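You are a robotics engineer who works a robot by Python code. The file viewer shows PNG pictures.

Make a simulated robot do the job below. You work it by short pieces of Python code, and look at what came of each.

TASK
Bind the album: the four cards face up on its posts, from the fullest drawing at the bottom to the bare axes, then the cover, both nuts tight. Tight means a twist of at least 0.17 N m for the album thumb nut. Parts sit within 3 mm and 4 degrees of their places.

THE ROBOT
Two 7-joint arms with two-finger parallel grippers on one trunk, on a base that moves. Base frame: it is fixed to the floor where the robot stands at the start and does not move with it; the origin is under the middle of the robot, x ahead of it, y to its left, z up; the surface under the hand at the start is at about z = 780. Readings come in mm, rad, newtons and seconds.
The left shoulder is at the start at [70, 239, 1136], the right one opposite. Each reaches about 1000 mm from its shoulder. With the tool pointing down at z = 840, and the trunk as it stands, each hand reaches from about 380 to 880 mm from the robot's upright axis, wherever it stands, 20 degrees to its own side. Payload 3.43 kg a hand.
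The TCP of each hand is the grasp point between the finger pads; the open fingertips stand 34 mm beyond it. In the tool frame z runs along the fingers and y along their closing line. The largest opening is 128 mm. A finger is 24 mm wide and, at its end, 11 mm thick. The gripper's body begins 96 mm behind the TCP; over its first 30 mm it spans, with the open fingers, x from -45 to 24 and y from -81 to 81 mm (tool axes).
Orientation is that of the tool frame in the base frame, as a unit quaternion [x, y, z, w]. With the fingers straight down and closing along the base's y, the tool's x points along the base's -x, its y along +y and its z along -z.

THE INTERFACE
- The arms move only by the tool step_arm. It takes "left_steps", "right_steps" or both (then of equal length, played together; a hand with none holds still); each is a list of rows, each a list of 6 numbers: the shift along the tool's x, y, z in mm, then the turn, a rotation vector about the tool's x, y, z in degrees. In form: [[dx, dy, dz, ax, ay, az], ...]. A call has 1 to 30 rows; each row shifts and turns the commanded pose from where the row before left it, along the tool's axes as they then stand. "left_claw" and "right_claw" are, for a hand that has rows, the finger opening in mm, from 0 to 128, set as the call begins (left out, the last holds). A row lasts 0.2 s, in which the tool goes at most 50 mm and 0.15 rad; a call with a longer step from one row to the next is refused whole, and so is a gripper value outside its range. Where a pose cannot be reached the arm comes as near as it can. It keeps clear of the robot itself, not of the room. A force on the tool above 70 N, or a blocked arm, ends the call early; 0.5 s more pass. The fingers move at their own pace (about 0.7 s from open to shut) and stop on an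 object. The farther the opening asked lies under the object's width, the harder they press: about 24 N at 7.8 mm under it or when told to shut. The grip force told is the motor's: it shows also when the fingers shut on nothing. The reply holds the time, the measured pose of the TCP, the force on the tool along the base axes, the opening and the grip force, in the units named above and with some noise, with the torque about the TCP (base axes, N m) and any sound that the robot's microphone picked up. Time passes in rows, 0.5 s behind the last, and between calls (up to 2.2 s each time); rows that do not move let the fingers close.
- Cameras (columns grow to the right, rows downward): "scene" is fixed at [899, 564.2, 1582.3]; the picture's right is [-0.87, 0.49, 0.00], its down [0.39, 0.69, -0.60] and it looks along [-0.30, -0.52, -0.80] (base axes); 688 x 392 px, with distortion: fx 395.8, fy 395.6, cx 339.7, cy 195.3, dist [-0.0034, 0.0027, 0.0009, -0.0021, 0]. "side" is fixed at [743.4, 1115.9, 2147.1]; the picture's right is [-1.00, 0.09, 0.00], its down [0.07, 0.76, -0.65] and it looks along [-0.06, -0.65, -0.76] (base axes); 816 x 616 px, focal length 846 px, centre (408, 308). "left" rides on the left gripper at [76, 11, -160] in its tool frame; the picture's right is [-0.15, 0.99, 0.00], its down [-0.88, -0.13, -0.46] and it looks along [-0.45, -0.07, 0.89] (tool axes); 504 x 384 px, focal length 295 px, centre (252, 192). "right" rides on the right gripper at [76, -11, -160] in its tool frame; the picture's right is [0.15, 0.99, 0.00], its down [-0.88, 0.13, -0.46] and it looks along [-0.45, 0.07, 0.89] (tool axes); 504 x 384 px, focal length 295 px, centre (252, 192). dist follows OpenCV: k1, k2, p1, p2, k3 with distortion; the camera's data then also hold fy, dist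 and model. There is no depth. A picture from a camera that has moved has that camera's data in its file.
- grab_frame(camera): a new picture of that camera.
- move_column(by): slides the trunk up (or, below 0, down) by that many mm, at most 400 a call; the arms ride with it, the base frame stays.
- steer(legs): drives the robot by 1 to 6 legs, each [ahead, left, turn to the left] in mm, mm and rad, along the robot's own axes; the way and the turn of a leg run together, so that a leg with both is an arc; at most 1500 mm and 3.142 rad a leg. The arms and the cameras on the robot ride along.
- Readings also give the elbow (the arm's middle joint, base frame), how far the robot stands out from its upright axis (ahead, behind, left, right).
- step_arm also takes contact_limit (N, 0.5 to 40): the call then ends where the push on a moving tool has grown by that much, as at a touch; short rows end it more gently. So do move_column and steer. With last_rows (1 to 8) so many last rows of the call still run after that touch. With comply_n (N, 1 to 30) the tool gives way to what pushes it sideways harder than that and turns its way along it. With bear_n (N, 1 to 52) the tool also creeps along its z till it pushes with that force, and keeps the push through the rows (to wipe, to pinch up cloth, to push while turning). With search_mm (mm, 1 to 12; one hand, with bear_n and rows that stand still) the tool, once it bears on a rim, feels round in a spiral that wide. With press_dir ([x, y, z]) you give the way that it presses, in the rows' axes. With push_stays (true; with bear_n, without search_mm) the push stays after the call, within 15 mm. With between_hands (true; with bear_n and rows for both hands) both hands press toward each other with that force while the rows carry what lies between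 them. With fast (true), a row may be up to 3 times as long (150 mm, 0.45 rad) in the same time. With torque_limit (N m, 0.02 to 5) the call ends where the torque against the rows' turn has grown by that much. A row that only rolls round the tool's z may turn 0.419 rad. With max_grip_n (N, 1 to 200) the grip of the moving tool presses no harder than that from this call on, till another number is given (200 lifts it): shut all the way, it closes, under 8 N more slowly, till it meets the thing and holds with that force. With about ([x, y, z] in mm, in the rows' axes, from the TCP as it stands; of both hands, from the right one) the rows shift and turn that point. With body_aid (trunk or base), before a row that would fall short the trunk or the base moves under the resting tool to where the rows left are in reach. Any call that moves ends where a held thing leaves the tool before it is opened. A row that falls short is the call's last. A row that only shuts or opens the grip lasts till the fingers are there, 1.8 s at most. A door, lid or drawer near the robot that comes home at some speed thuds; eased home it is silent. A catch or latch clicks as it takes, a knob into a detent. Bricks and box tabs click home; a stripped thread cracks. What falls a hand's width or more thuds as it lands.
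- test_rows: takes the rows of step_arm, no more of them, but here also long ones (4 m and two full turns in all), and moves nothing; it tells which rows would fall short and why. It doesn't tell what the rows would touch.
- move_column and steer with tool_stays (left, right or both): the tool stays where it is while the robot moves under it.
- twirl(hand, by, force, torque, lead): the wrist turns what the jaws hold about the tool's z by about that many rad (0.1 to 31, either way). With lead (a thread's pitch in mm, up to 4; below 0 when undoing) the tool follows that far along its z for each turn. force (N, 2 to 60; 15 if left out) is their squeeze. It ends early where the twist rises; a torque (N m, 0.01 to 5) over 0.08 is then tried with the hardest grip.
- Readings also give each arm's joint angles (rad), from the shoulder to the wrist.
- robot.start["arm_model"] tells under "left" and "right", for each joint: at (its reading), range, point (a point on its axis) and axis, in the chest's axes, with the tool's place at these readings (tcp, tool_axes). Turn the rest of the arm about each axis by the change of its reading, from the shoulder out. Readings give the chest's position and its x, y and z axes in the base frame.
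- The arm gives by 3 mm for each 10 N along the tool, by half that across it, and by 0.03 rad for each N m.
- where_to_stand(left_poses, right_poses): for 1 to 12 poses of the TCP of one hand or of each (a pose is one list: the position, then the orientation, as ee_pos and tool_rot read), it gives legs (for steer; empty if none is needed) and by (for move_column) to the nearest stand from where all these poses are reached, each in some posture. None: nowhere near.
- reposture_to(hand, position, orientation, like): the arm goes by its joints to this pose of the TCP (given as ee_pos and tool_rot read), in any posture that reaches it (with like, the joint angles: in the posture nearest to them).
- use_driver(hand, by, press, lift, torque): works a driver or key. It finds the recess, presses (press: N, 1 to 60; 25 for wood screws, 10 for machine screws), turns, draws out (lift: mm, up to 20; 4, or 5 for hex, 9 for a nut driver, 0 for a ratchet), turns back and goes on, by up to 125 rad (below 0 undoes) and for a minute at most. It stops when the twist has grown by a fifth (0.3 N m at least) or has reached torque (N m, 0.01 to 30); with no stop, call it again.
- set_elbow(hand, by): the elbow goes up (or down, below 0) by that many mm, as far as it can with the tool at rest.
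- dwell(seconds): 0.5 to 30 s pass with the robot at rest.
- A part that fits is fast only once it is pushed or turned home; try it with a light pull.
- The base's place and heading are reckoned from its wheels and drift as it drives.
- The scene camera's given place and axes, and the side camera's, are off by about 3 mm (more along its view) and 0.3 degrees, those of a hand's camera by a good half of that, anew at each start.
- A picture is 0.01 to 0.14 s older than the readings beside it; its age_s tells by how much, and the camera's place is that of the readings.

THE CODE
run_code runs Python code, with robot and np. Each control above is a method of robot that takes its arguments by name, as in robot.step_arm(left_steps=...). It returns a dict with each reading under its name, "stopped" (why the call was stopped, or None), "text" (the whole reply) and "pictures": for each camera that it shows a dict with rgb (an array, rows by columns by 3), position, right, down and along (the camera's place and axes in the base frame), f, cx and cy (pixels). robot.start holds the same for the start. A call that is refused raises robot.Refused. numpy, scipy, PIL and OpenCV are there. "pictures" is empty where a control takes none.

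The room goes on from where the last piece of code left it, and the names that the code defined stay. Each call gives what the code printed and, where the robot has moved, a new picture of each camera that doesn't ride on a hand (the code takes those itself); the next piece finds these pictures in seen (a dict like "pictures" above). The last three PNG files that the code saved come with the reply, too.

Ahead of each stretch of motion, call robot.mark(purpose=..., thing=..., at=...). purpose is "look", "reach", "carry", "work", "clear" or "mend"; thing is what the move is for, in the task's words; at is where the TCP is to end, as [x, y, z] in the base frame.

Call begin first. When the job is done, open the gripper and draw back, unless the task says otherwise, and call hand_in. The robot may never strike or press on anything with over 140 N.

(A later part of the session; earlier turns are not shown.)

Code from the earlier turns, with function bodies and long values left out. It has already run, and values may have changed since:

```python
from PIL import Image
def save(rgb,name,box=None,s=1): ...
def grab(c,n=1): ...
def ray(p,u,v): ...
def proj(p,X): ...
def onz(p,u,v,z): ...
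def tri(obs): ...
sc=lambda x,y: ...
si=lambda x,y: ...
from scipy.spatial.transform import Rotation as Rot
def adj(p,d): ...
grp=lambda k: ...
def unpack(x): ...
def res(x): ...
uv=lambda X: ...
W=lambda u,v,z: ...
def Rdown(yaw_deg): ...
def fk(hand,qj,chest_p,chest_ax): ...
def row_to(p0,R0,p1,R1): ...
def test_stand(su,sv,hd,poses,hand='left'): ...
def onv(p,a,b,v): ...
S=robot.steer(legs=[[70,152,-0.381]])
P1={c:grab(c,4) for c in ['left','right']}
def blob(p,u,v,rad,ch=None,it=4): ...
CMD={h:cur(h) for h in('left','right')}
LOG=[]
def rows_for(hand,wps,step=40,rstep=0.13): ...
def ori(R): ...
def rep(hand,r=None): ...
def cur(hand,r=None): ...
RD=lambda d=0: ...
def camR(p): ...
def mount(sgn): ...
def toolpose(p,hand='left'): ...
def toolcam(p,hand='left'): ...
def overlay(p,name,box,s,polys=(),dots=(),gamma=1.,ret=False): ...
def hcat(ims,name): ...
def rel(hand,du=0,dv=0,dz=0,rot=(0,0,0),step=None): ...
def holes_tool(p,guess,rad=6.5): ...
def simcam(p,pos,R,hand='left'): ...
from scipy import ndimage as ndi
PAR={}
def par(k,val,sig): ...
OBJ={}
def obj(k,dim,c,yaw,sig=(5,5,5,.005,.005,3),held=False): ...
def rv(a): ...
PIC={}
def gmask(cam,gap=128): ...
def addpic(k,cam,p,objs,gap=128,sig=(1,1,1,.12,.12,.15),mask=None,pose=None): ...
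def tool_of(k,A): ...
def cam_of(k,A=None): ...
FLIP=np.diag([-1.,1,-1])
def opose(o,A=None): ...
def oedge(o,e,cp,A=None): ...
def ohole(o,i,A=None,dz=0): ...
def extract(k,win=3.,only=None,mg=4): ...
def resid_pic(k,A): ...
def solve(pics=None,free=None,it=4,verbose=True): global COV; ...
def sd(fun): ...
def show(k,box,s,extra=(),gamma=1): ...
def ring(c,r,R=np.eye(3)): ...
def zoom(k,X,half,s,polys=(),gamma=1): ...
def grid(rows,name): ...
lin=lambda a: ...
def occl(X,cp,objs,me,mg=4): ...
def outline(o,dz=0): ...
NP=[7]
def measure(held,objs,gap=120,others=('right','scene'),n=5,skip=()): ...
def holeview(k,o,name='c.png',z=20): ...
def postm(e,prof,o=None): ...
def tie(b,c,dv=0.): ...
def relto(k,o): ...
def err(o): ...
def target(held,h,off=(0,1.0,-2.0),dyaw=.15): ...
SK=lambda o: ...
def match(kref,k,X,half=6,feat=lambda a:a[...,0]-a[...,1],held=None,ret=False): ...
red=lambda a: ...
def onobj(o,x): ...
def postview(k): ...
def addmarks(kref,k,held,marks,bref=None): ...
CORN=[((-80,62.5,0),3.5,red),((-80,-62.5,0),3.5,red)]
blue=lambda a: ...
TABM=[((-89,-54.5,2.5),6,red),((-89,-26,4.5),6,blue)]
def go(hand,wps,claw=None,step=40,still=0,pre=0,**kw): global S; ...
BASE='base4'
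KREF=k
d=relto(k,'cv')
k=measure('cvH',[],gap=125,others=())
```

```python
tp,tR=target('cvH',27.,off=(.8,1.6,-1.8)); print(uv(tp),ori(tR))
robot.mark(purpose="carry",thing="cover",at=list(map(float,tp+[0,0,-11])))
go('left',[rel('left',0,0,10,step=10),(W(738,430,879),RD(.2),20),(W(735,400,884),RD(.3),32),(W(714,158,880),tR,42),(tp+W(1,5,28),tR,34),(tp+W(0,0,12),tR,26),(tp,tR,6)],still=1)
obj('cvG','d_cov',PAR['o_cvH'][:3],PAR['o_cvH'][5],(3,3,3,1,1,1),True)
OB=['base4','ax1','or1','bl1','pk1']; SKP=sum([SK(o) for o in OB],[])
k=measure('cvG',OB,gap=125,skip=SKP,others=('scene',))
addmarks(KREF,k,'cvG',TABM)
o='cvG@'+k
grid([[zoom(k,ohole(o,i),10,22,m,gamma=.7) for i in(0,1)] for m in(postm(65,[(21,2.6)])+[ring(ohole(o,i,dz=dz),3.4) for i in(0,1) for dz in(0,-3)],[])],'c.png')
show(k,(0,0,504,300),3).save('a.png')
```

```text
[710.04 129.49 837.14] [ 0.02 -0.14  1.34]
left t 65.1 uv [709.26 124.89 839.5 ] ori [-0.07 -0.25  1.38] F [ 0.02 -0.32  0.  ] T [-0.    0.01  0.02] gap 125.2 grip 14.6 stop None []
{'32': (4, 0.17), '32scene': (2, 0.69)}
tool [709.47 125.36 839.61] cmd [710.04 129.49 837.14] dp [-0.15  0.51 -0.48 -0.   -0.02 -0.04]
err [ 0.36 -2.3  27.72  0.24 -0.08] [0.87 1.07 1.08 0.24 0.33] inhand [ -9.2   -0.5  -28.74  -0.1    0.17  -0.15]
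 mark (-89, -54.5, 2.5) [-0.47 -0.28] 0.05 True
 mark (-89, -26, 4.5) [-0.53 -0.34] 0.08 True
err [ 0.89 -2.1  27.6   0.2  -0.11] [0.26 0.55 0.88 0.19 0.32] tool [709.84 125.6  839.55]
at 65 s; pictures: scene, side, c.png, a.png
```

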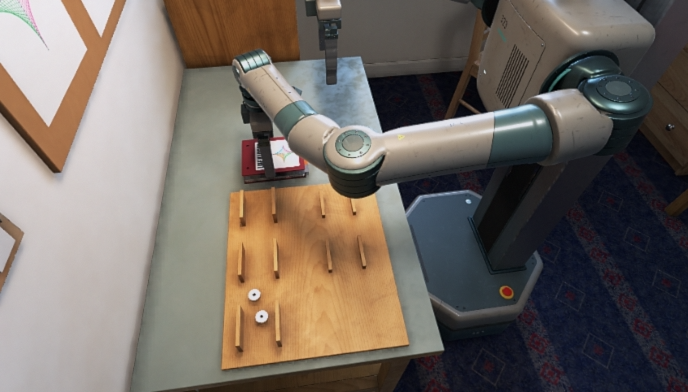

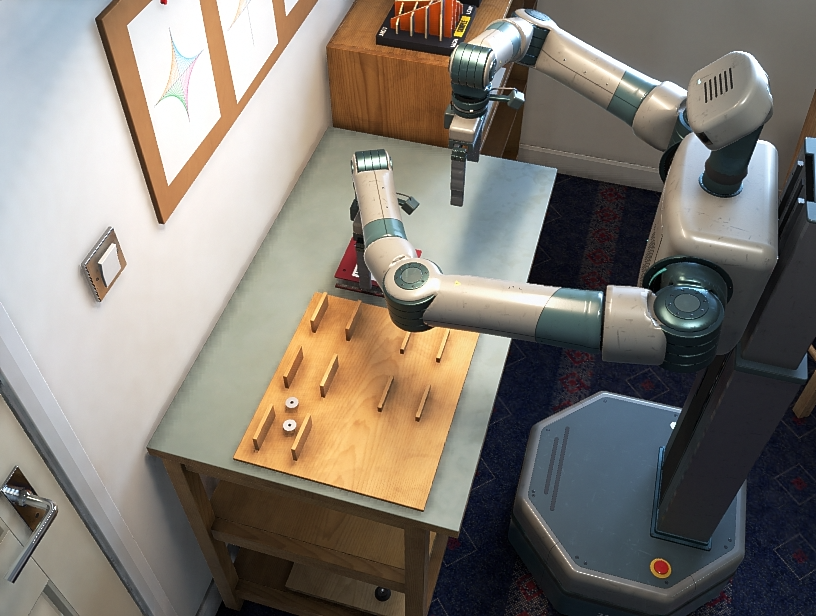

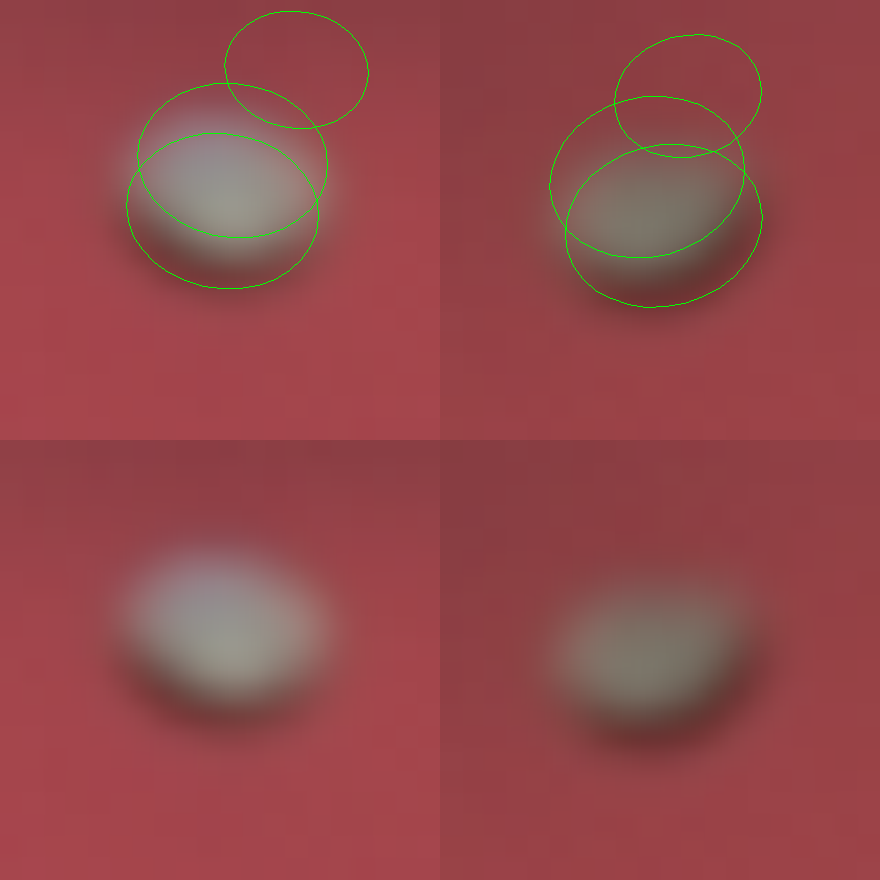

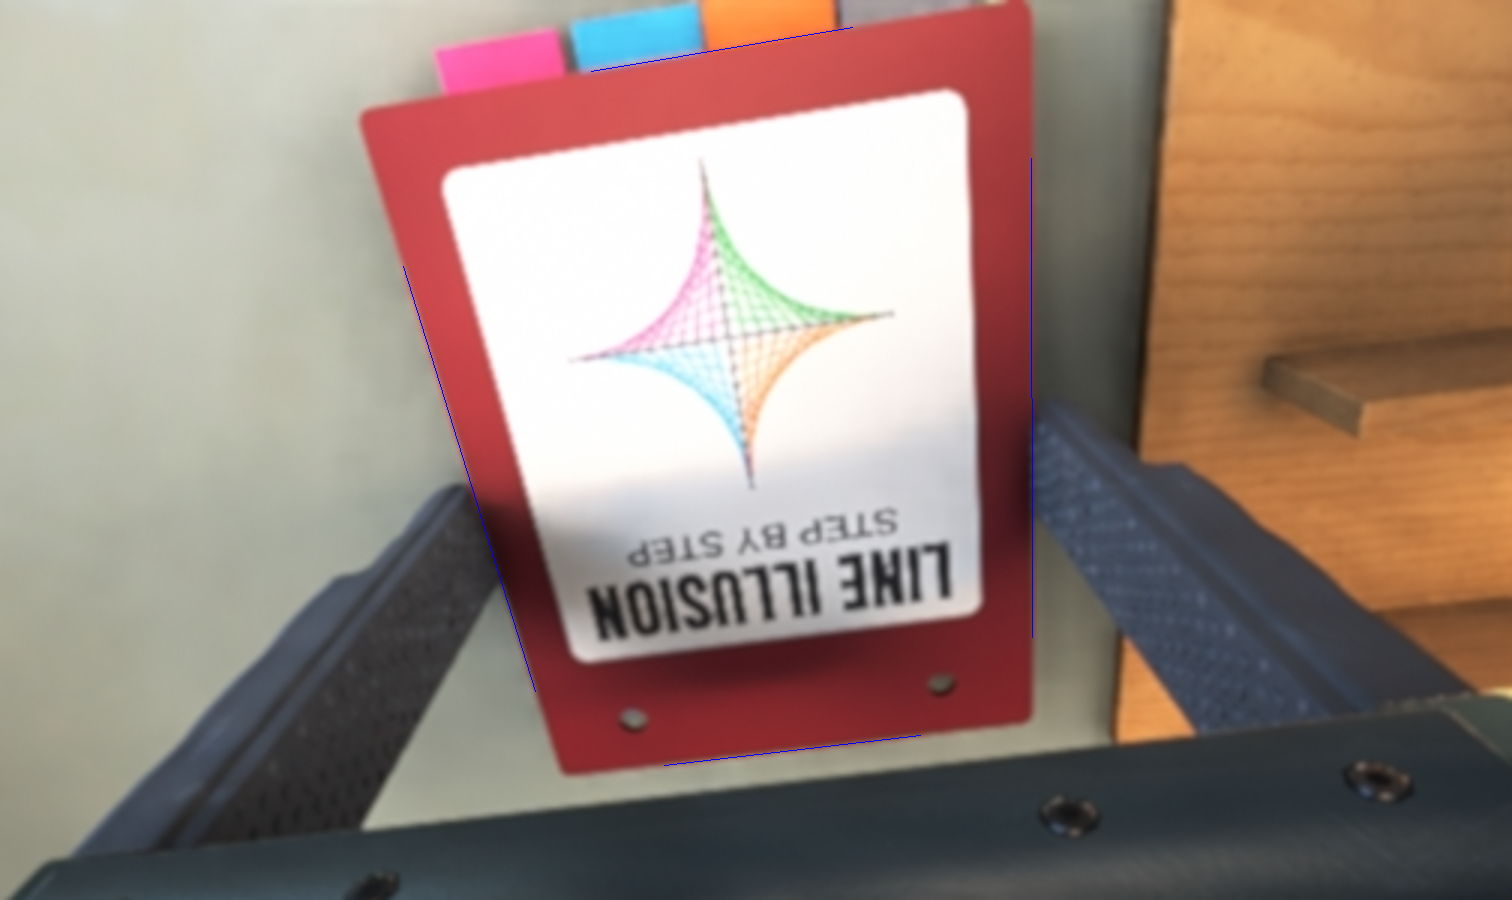

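```python
go('left',[rel('left',-.8,1.7,-2,(0,0,-.1))],still=1)
k=measure('cvG',OB,gap=125,skip=SKP,others=('scene',))
addmarks(KREF,k,'cvG',TABM)
```

```text
left t 66.6 uv [709.57 127.6  837.8 ] ori [-0.07 -0.25  1.38] F [-0.06  0.41 -1.1 ] T [-0.01  0.01  0.02] gap 125.2 grip 14.3 stop None []
{'33': (4, 0.23), '33scene': (2, 0.75)}
tool [708.18 129.65 836.55] cmd [709.24 131.19 835.14] dp [-0.83  1.61 -1.55 -0.01  0.02  0.02]
err [-0.75  1.92 24.34  0.16 -0.31] [0.81 1.02 1.   0.22 0.25] inhand [ -9.15  -0.4  -29.06  -0.16   0.2   -0.15]
 mark (-89, -54.5, 2.5) [-1.07  1.26] 0.06 True
 mark (-89, -26, 4.5) [-1.07  1.13] 0.09 True
err [ 0.21  0.93 23.67  0.25 -0.42] [0.22 0.53 0.81 0.18 0.25] tool [708.87 128.81 836.04]
at 67 s; pictures: scene, side
```

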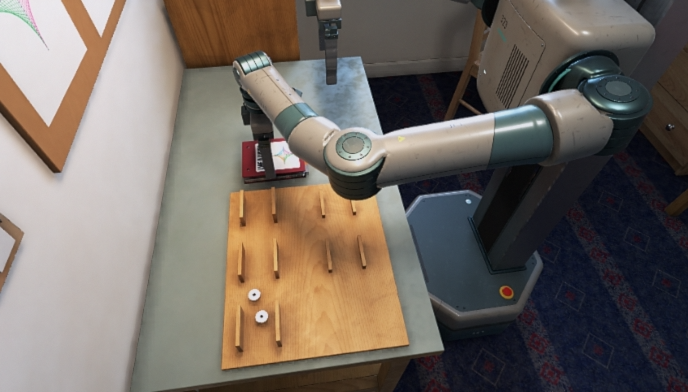

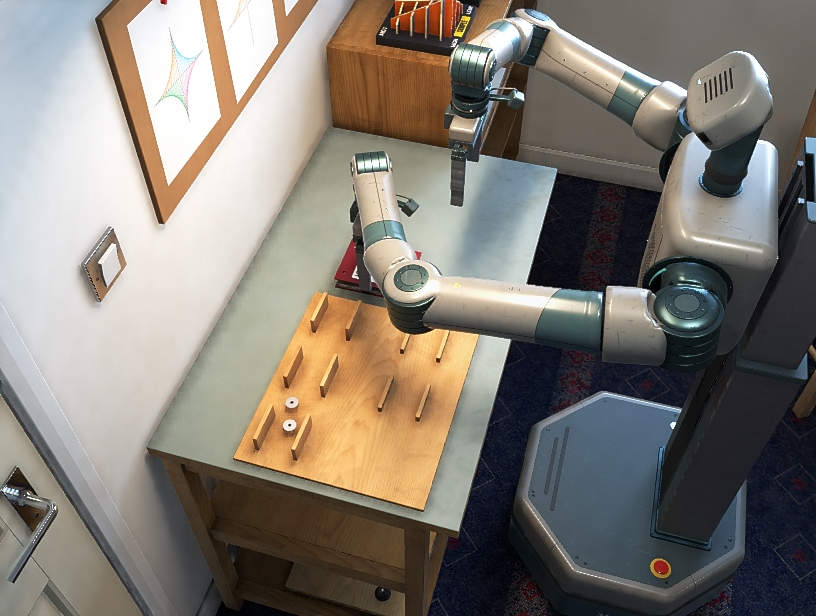

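```python
for kk in('32scene','33scene'): PIC[kk]['edges']=[]
solve(it=2,verbose=False)
def inbase(X): c,R,d=opose(BASE); return tuple(np.round(R.T@(np.array(X)-c),2))
qr=cam_of(KREF); lum=lambda a:np.log(a.sum(-1)+20)
BM=[(inbase(onz(qr,1056/3,686/3,785.5)),8,blue),(inbase(onz(qr,1230/3,385/3,826.3)),7,lum)]
print(BM)
addmarks(KREF,k,'cvG',BM[1:])
print(sd(lambda:err('cvG@32')))
o='cvG@'+k
grid([[zoom(k,ohole(o,i),10,22,m,gamma=.7) for i in(0,1)] for m in(postm(65,[(21,2.6)]),[])],'c.png')
```

```text
[((np.float64(113.48), np.float64(93.21), np.float64(2.16)), 8, <function <lambda> at 0x7fcc9392bd80>), ((np.float64(3.19), np.float64(121.26), np.float64(42.96)), 7, <function <lambda> at 0x7fcc9392a840>)]
 mark (np.float64(3.19), np.float64(121.26), np.float64(42.96)) [-0.1  -0.09] 0.34 False
err [ 0.36  0.89 26.12  0.13 -0.14] [0.23 0.53 1.01 0.18 0.26] tool [709.31 128.56 837.8 ]
(array([ 0.91, -2.02, 28.21,  0.21,  0.01]), array([0.23, 0.52, 1.02, 0.18, 0.26]))
at 67 s; pictures: c.png
```

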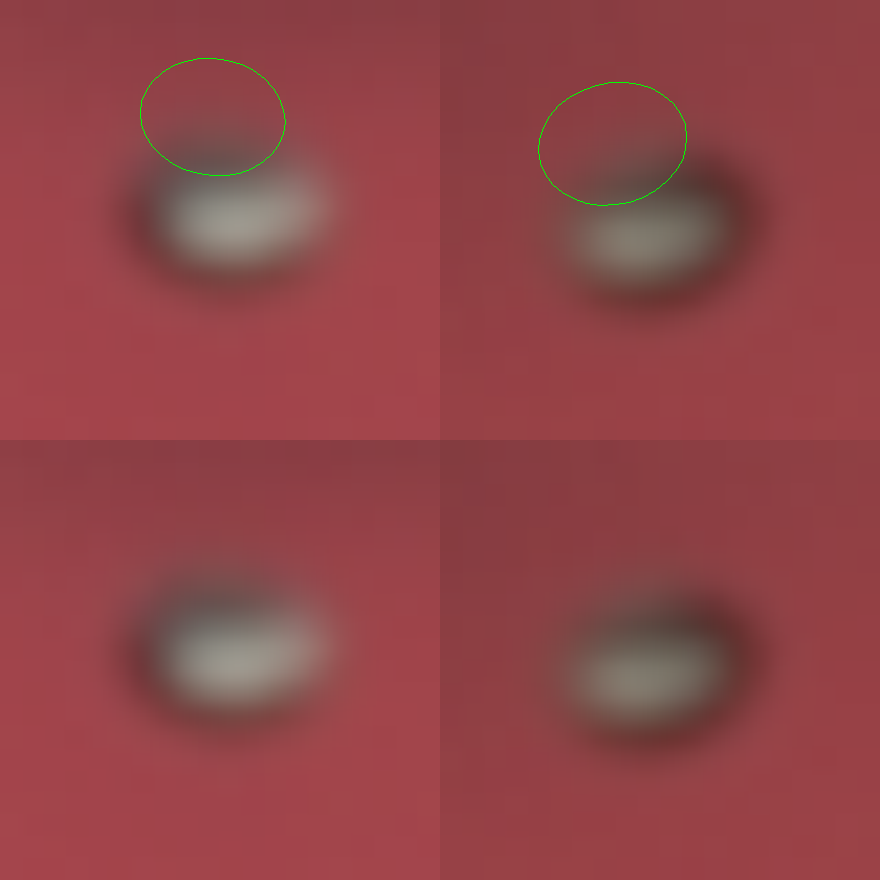

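```python
go('left',[rel('left',-.4,-.85,-.5),rel('left',-.4,-.85,-7)],step=1.4,contact_limit=2.5)
k=measure('cvG',OB,gap=125,skip=SKP,others=())
addmarks(KREF,k,'cvG',TABM)
o='cvG@'+k
grid([[zoom(k,ohole(o,i),10,22,m,gamma=.7) for i in(0,1)] for m in(postm(65,[(21,2.6)]),[])],'c.png')
```

```text
left t 68.3 uv [707.23 126.98 828.7 ] ori [0.22 0.04 1.38] F [ 0.54  0.   -1.  ] T [ 0.   -0.03 -0.03] gap 125.2 grip 14.1 stop None []
{'34': (4, 0.08)}
tool [708.94 127.61 829.73] cmd [708.84 130.34 828.14] dp [ 0. -0.  0. -0. -0.  0.]
err [-0.21  0.2  17.66  0.24  0.16] [1.08 1.13 1.16 0.21 0.22] inhand [ -9.18  -0.48 -28.51  -0.02   0.23  -0.15]
 mark (-89, -54.5, 2.5) [ 0.43 -0.55] 0.06 True
 mark (-89, -26, 4.5) [ 0.29 -0.54] 0.13 True
err [-0.49  0.44 17.61  0.13  0.16] [0.21 0.5  0.95 0.17 0.22] tool [708.68 127.95 829.69]
at 68 s; pictures: scene, side, c.png
```

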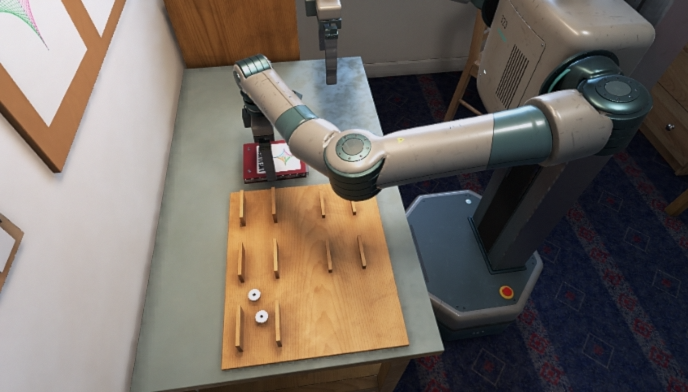

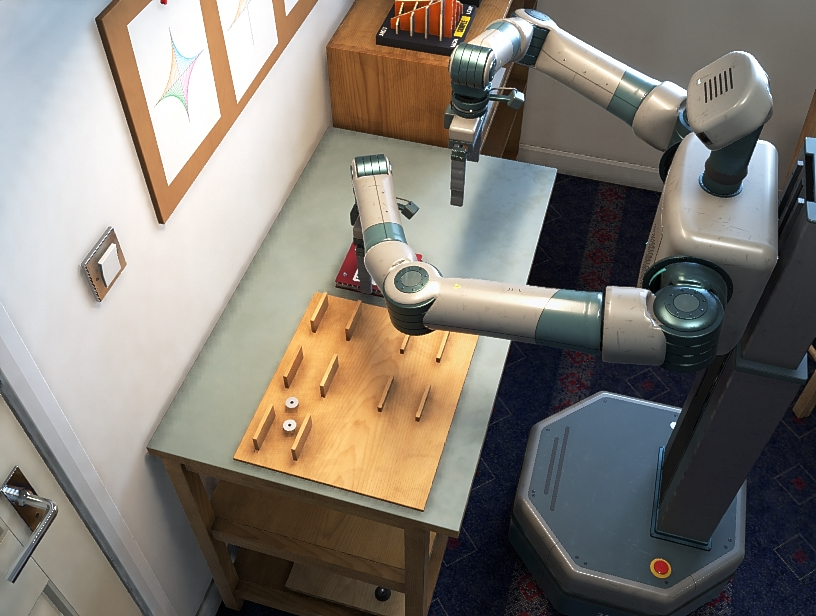

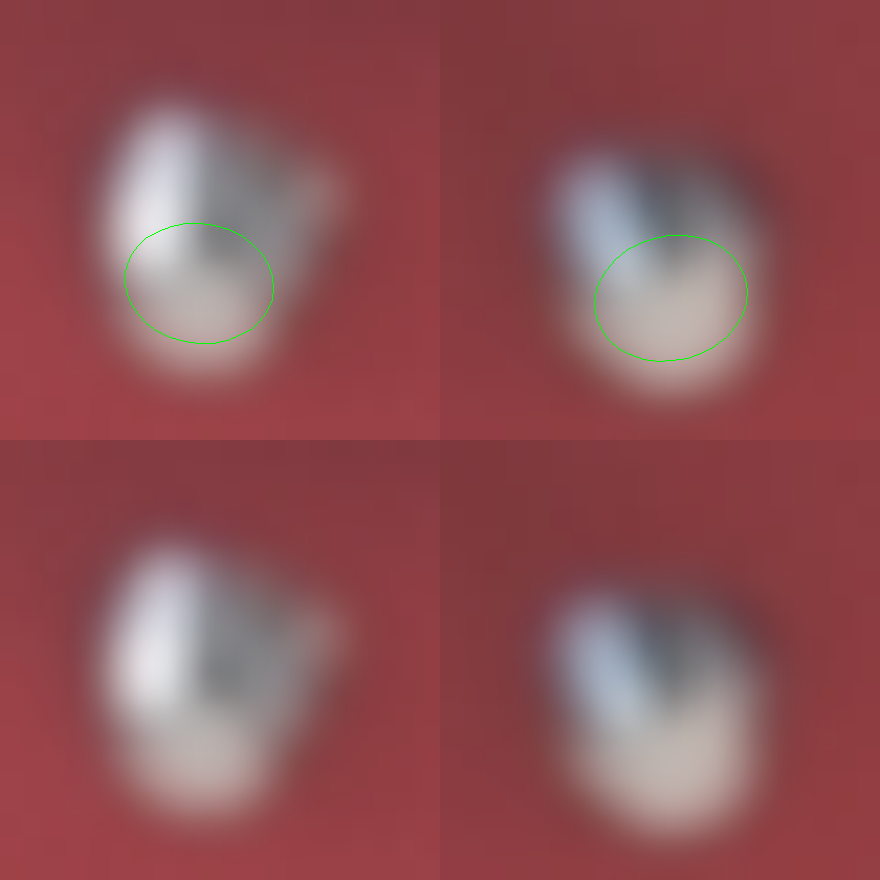

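```python
go('left',[rel('left',.2,-.2,-5.)],step=2.5,contact_limit=2.5)
robot.mark(purpose="clear",thing="cover",at=list(map(float,W(720,135,873))))
go('left',[],claw=128,still=1)
assert S['left_finger_gap']>127.3
go('left',[rel('left',0,0,12,step=12),rel('left',14,6,48,step=40)])
obj('cv1','d_cov',PAR['o_ax1'][:3]+[0,0,3],PAR['o_base4'][5],(3,3,3,.5,.5,2))
k=measure(None,['cv1'],gap=128,others=())
OBJ['base5']=OBJ['base4']; par('o_base5',PAR['o_base4'],(.8,.8,.05,.005,.005,.25)); BASE='base5'
addmarks(KREF,k,None,TABM,'base4'); KREF=k
print(PAR['o_base5'],PAR['o_cv1'],err('cv1'))
show(k,(0,0,504,300),3).save('a.png'); postview(k)
PN={c:grab(c,6) for c in('scene','side')}
hcat([overlay(PN['scene'],'',(225,265,295,345),11,ret=True),overlay(PN['side'],'',(250,375,330,455),11,ret=True)],'c.png')
```

```text
left t 69.3 uv [708.34 127.97 824.8 ] ori [0.22 0.04 1.38] F [ 0.69 -0.37  0.1 ] T [-0.01 -0.01 -0.02] gap 125.2 grip 14.3 stop None []
left t 69.7 uv [706.89 128.35 823.5 ] ori [ 0.04 -0.22  1.38] F [ 1.1  -0.31 -0.4 ] T [0.01 0.   0.03] gap 127.9 grip 0.1 stop None []
left t 70.6 uv [723.38 135.34 872.2 ] ori [ 0.04 -0.22  1.38] F [ 0.32  0.02 -0.3 ] T [-0.02  0.02 -0.04] gap 127.9 grip 0.1 stop None []
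{'35': (3, 0.07)}
tool [724.74 136.12 872.19] cmd [723.04 136.14 871.14] dp [-0.01 -0.06  0.08 -0.01 -0.   -0.  ]
 mark (-89, -54.5, 2.5) [-3.8  0.9] 0.8 False
 mark (-89, -26, 4.5) [0.31 0.29] 0.73 False
[700.01 127.05 783.34  -0.    -0.     1.11] [700.09 127.59 794.63   0.08   0.04   1.37] [ 0.08  0.84 11.24  0.26  0.08]
at 71 s; pictures: scene, side, a.png, b.png, c.png
```

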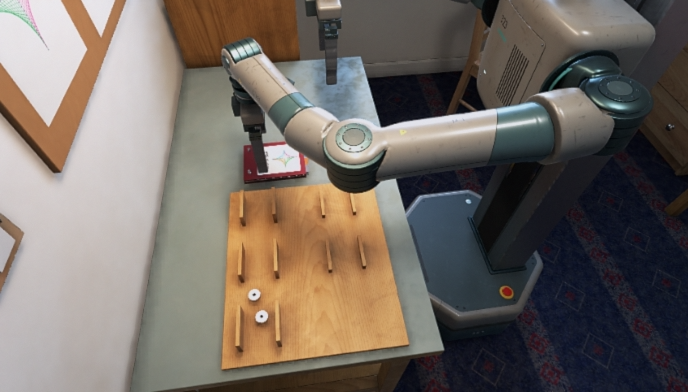

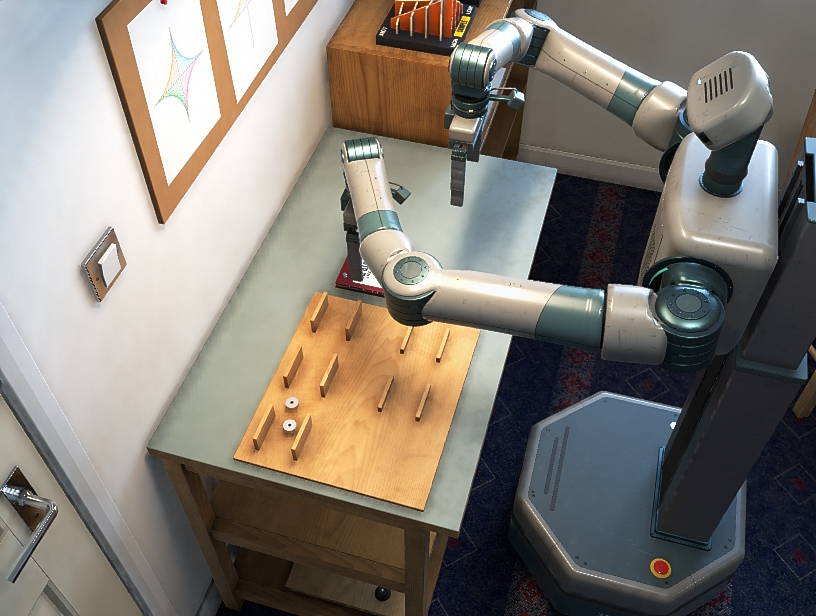

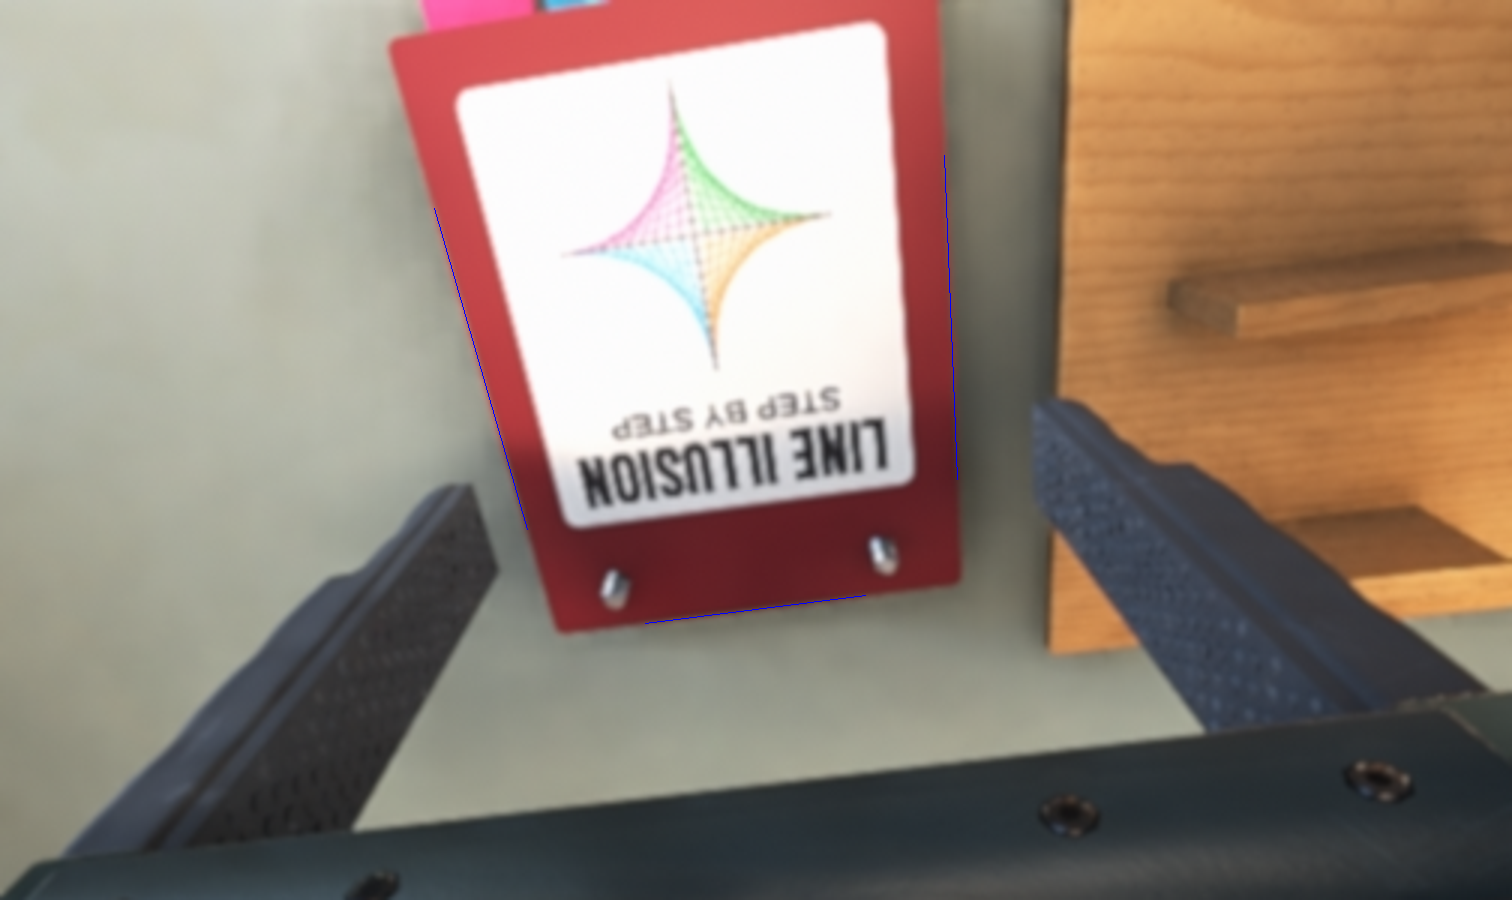

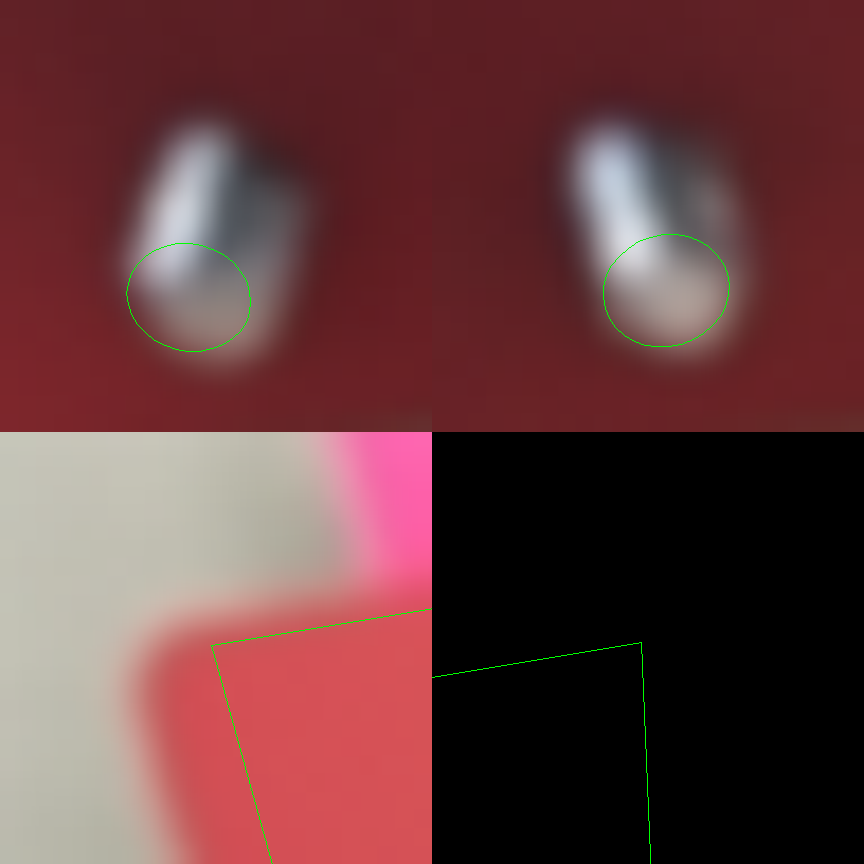

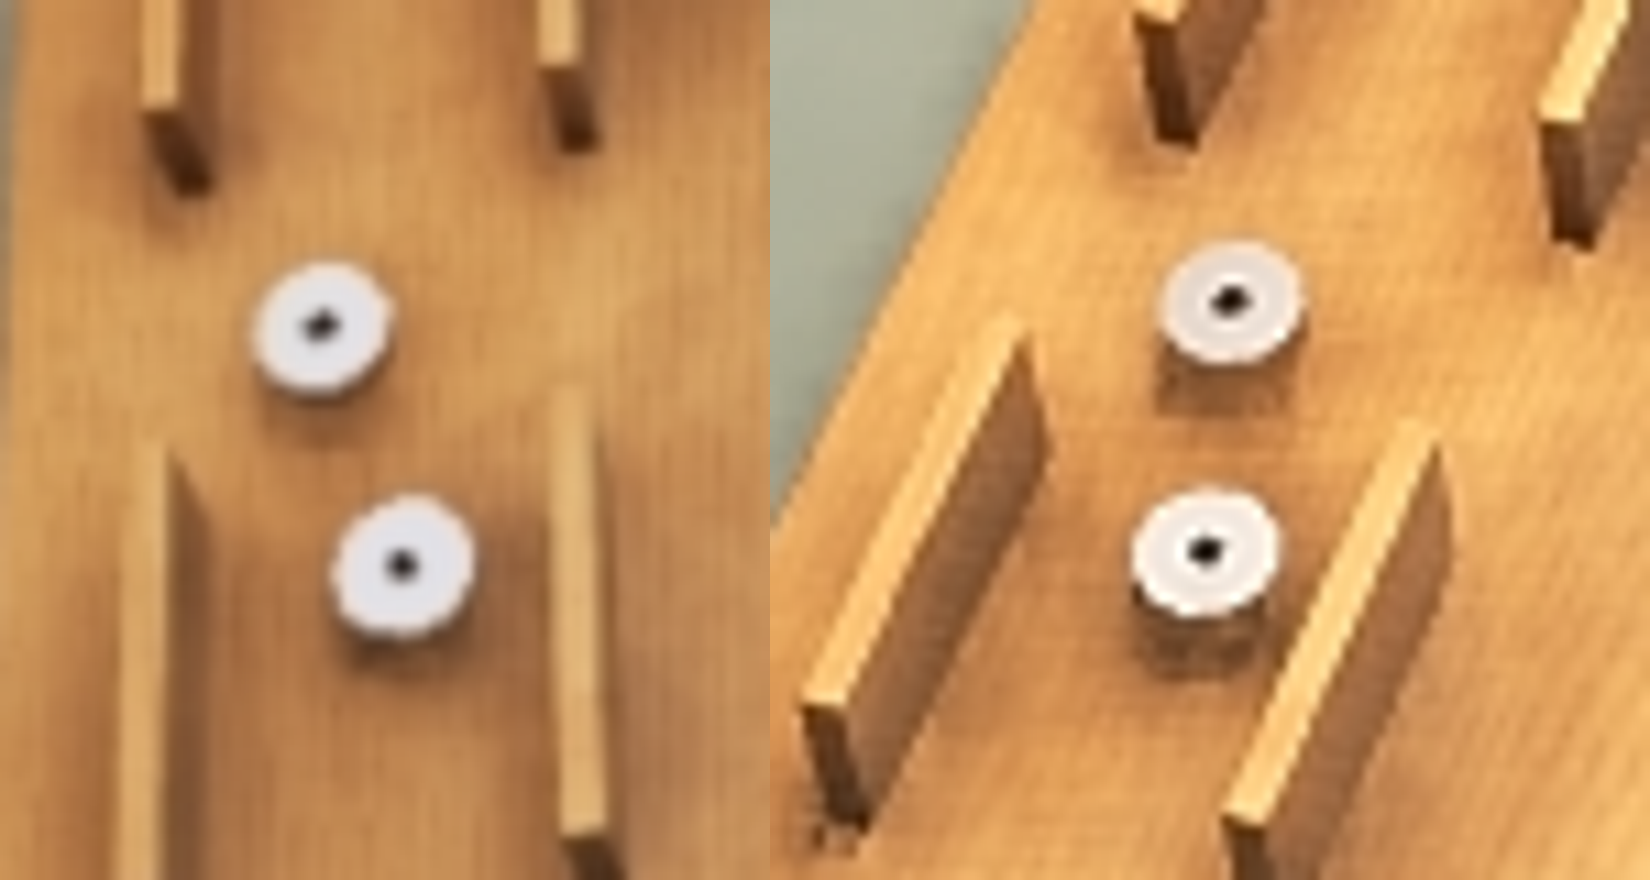

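```python
qs,qd=cam_of('0scene'),cam_of('0side')
nA=tri([(cam_of('1left'),*blob(P1['left'],1011/3.5,725/3.5,3.2)),(qs,*blob(PN['scene'],225+320/11,265+325/11,2.8)),(qd,*blob(PN['side'],250+461/11,375+301/11,2.8))]);print(nA)
nB=tri([(cam_of('29'),*blob(PIC['29']['p'],1232/3,365/3,7)),(qs,*blob(PN['scene'],225+402/11,265+565/11,2.8)),(qd,*blob(PN['side'],250+435/11,375+550/11,2.8))]);print(nB)
nA,nB=nA[0],nB[0]
for a in[(152,450),(148,812),(568,392),(575,800),(160,108),(560,66)]: print('rib',onz(qs,225+a[0]/11,265+a[1]/11,826.3))
def rect(q,c,half,s=12):
    g=(np.arange(2*half*s)+.5)/s-half; vv,uu=np.meshgrid(g,g)
    x=proj(q,np.c_[uu.ravel(),vv.ravel(),0*uu.ravel()]+c)
    return np.stack([ndi.map_coordinates(q['rgb'][...,i],[x[:,1]-.5,x[:,0]-.5],order=3) for i in range(3)],-1).reshape(len(g),len(g),3).clip(0,255)
def nutfit(q,c,r0=14,feat=lambda a:a[...,2],win=3):
    g=feat(q['rgb']); th=np.radians(np.arange(0,360,3.)); rr=np.arange(r0-win,r0+win,.1); R=[]
    for t in th:
        x=proj(q,c+np.c_[rr*np.cos(t),rr*np.sin(t),0*rr]); pr=ndi.map_coordinates(g,[x[:,1]-.5,x[:,0]-.5],order=3,prefilter=False)
        R.append(rr[np.argmin(ndi.gaussian_filter1d(pr,3,order=1))])
    R=np.array(R); F=np.fft.rfft(R)/len(R)*2
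    n=np.argmax(abs(F[5:25]))+5
    print('r',R.mean().round(2),'centre',c+[F[1].real,-F[1].imag,0],'n',n,'amp',abs(F[n]).round(3),'vertex at',(np.degrees(-np.angle(F[n]))/n).round(1),'2nd',abs(F[2]).round(2))
    return c+[F[1].real,-F[1].imag,0],np.degrees(-np.angle(F[n]))/n
nutfit(cam_of('29'),nB)
q=cam_of('29')
hcat([Image.fromarray(rect(q,nB,24,16).astype(np.uint8)),zoom('29',nB,28,14,[ring(nB,14),ring(nB*[1,1,0]+[0,0,785.5],14)],gamma=.7)],'a.png')
print(PAR['o_board'])
```

```text
(array([748.27, 508.57, 801.46]), [0.10528069437115695, 0.19406718033497167, 0.28375387892684145])
(array([733.27, 556.64, 801.04]), [0.265051597614488, 0.07055012998454627, 0.3339781626775752])
rib [773.8  539.71 826.3 ]
rib [772.47 604.17 826.3 ]
rib [699.69 537.82 826.3 ]
rib [700.38 610.99 826.3 ]
rib [774.38 472.44 826.3 ]
rib [699.51 472.79 826.3 ]
r 12.52 centre [733.04 556.57 801.04] n 12 amp 0.123 vertex at 5.5 2nd 0.04
[630.21 432.7  786.2    0.     0.     0.18]
at 71 s; pictures: a.png
```

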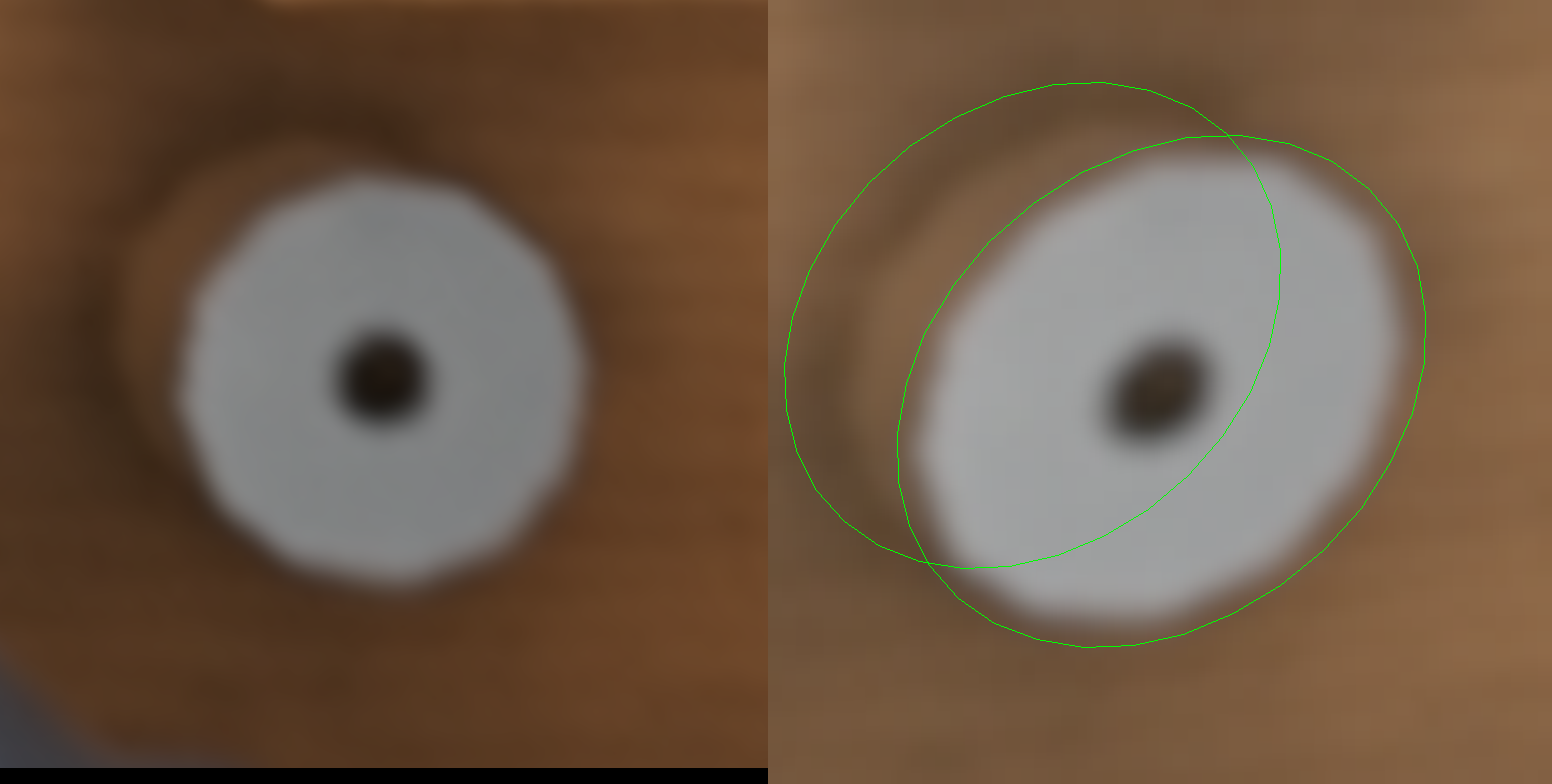

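```python
def RT(yaw,tilt): return Rot.from_euler('z',-22+yaw,degrees=True)*Rot.from_euler('y',-tilt,degrees=True)*Rot.from_quat([0,1,0,0])
print(uv(RT(1.3,38).apply([0,0,1])),uv(RT(1.3,38).apply([1,0,0])))
rp=np.mean([cur('right',l[2])[0] for l in LOG],0); CMD['right']=(rp,Rot.concatenate([cur('right',l[2])[1] for l in LOG]).mean()); print(uv(rp),ori(CMD['right'][1]))
LW=[(W(726,170,880),RD(1.),36),(W(747,485,882),RD(0),46),(W(749,508,870),RD(0),28),(W(749,510.5,846),RD(0),12)]
RWp=[(CMD['right'][0]+W(2,2,-6),CMD['right'][1]),(CMD['right'][0]+W(7,7,-22),RT(1.2,4)),(W(618,120,866),RT(1.3,37),28),(W(626,126,850),RT(1.3,38)),(W(626.5,126,838),RT(1.3,38))]
lr,le=rows_for('left',LW); rr,re_=rows_for('right',RWp); print(len(lr),len(rr))
n=max(len(lr),len(rr)); lr+=[[0.]*6]*(n-len(lr)); rr+=[[0.]*6]*(n-len(rr))
print(robot.test_rows(left_steps=lr,right_steps=rr)['text'])
print(S['text'])
```

```text
[ 0.62  0.01 -0.79] [-0.79 -0.02 -0.62]
[ 541.67   36.97 1045.42] [-0.05  0.11  0.91]
12 11
every row is in reach
t: 70.6
left_ee_pos: [721.4, -145.5, 872.2]
left_tool_rot: [0.179, 0.984, 0.0, 0.002]
left_contact_force: [0.3, -0.1, -0.3]
left_wrist_torque: [-0.01, 0.03, -0.04]
left_finger_gap: 127.9
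left_gripper_force: 0.1
left_joint angles: [1.475, 0.077, -1.468, 1.178, 1.438, -1.618, 1.101]
left_elbow: [647.9, 190.1, 1099.9]
right_ee_pos: [516.3, -168.7, 1046.5]
right_tool_rot: [0.183, 0.983, 0.0, -0.001]
right_contact_force: [-1.0, 0.0, 0.9]
right_wrist_torque: [0.0, 0.02, 0.03]
right_finger_gap: 128.0
right_gripper_force: 0.1
right_joint angles: [1.606, 0.585, -1.182, 2.039, -1.354, 1.92, -1.644]
right_elbow: [348.2, -435.6, 1160.4]
left joints allow a turn about the tool's z of: [4.014, -1.92]
trunk travel left (down, up): [-617.0, 323.0]
robot x, y, heading: [95.6, 145.8, -0.364]
stands out: [739.0, 299.0, 314.0, 530.0]
chest position: [101.1, 140.7, 1137.0]
chest axes: [[0.9336, -0.3584, -0.0048], [0.3584, 0.9336, 0.0009], [0.0041, -0.0026, 1.0]]
at 71 s; pictures: scene, side
```

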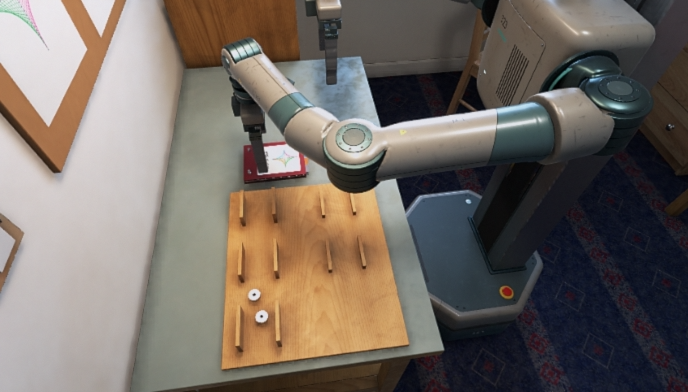

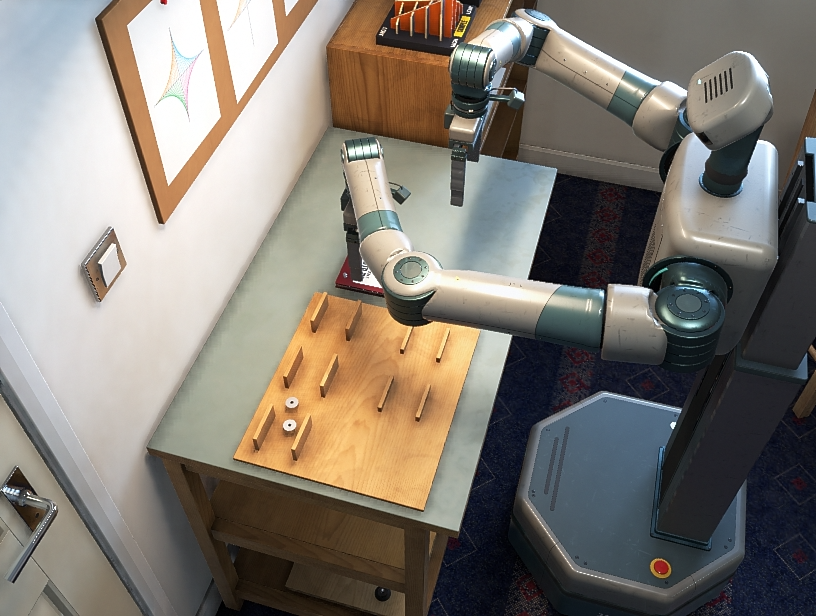

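```python
robot.mark(purpose="reach",thing="first album thumb nut",at=list(map(float,W(748.3,509,823.5))))
S=robot.step_arm(left_steps=lr,right_steps=rr,left_claw=36,right_claw=76)
rep('left');rep('right'); assert S['stopped'] is None
CMD['left'],CMD['right']=le,re_
print(uv(np.array(S['right_elbow'])))
def snap(objs=(),gap=36,cam='left',n=5):
    NP[0]+=1; k=str(NP[0])+('' if cam=='left' else cam); addpic(k,cam,grab(cam,n),list(objs),gap=gap); return k
k=snap(); q=cam_of(k); print(tool_of(k,PAR)[0])
c=onz(q,*blob(q,*proj(q,nA)[0],7),nA[2]); c,ang=nutfit(q,c,12.5,win=1.5)
a,R=tool_of(k,PAR); print('nut in tool',(R@FLIP).T@(c-a))
kr=snap(['cv1'],76,'right')
hcat([show(k,(0,0,504,300),2,[ring(c,12.5)]),show(kr,(0,0,504,300),2,[outline('cv1')])],'a.png')
hcat([Image.fromarray(rect(q,c,24,16).astype(np.uint8)),zoom(k,c,32,12,[ring(c*[1,1,0]+[0,0,785.7],12.5)],gamma=.7)],'b.png')
```

```text
left t 74.0 uv [749.33 512.09 848.5 ] ori [-0.16  0.2   0.21] F [-0.56  0.31 -0.5 ] T [-0.06  0.02 -0.01] gap 38.2 grip 0.1 stop None []
right t 74.0 uv [626.47 128.54 838.1 ] ori [  0.21 -37.75   1.14] F [-0.35  0.07 -0.4 ] T [0.04 0.01 0.01] gap 75.9 grip 0.0 stop None []
[ 506.43 -209.98 1059.6 ]
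[747.79 510.31 847.74]
r 12.55 centre [747.62 508.8  801.46] n 12 amp 0.103 vertex at 9.9 2nd 0.02
nut in tool [ -0.11  -1.34 -46.29]
at 74 s; pictures: scene, side, b.png
```

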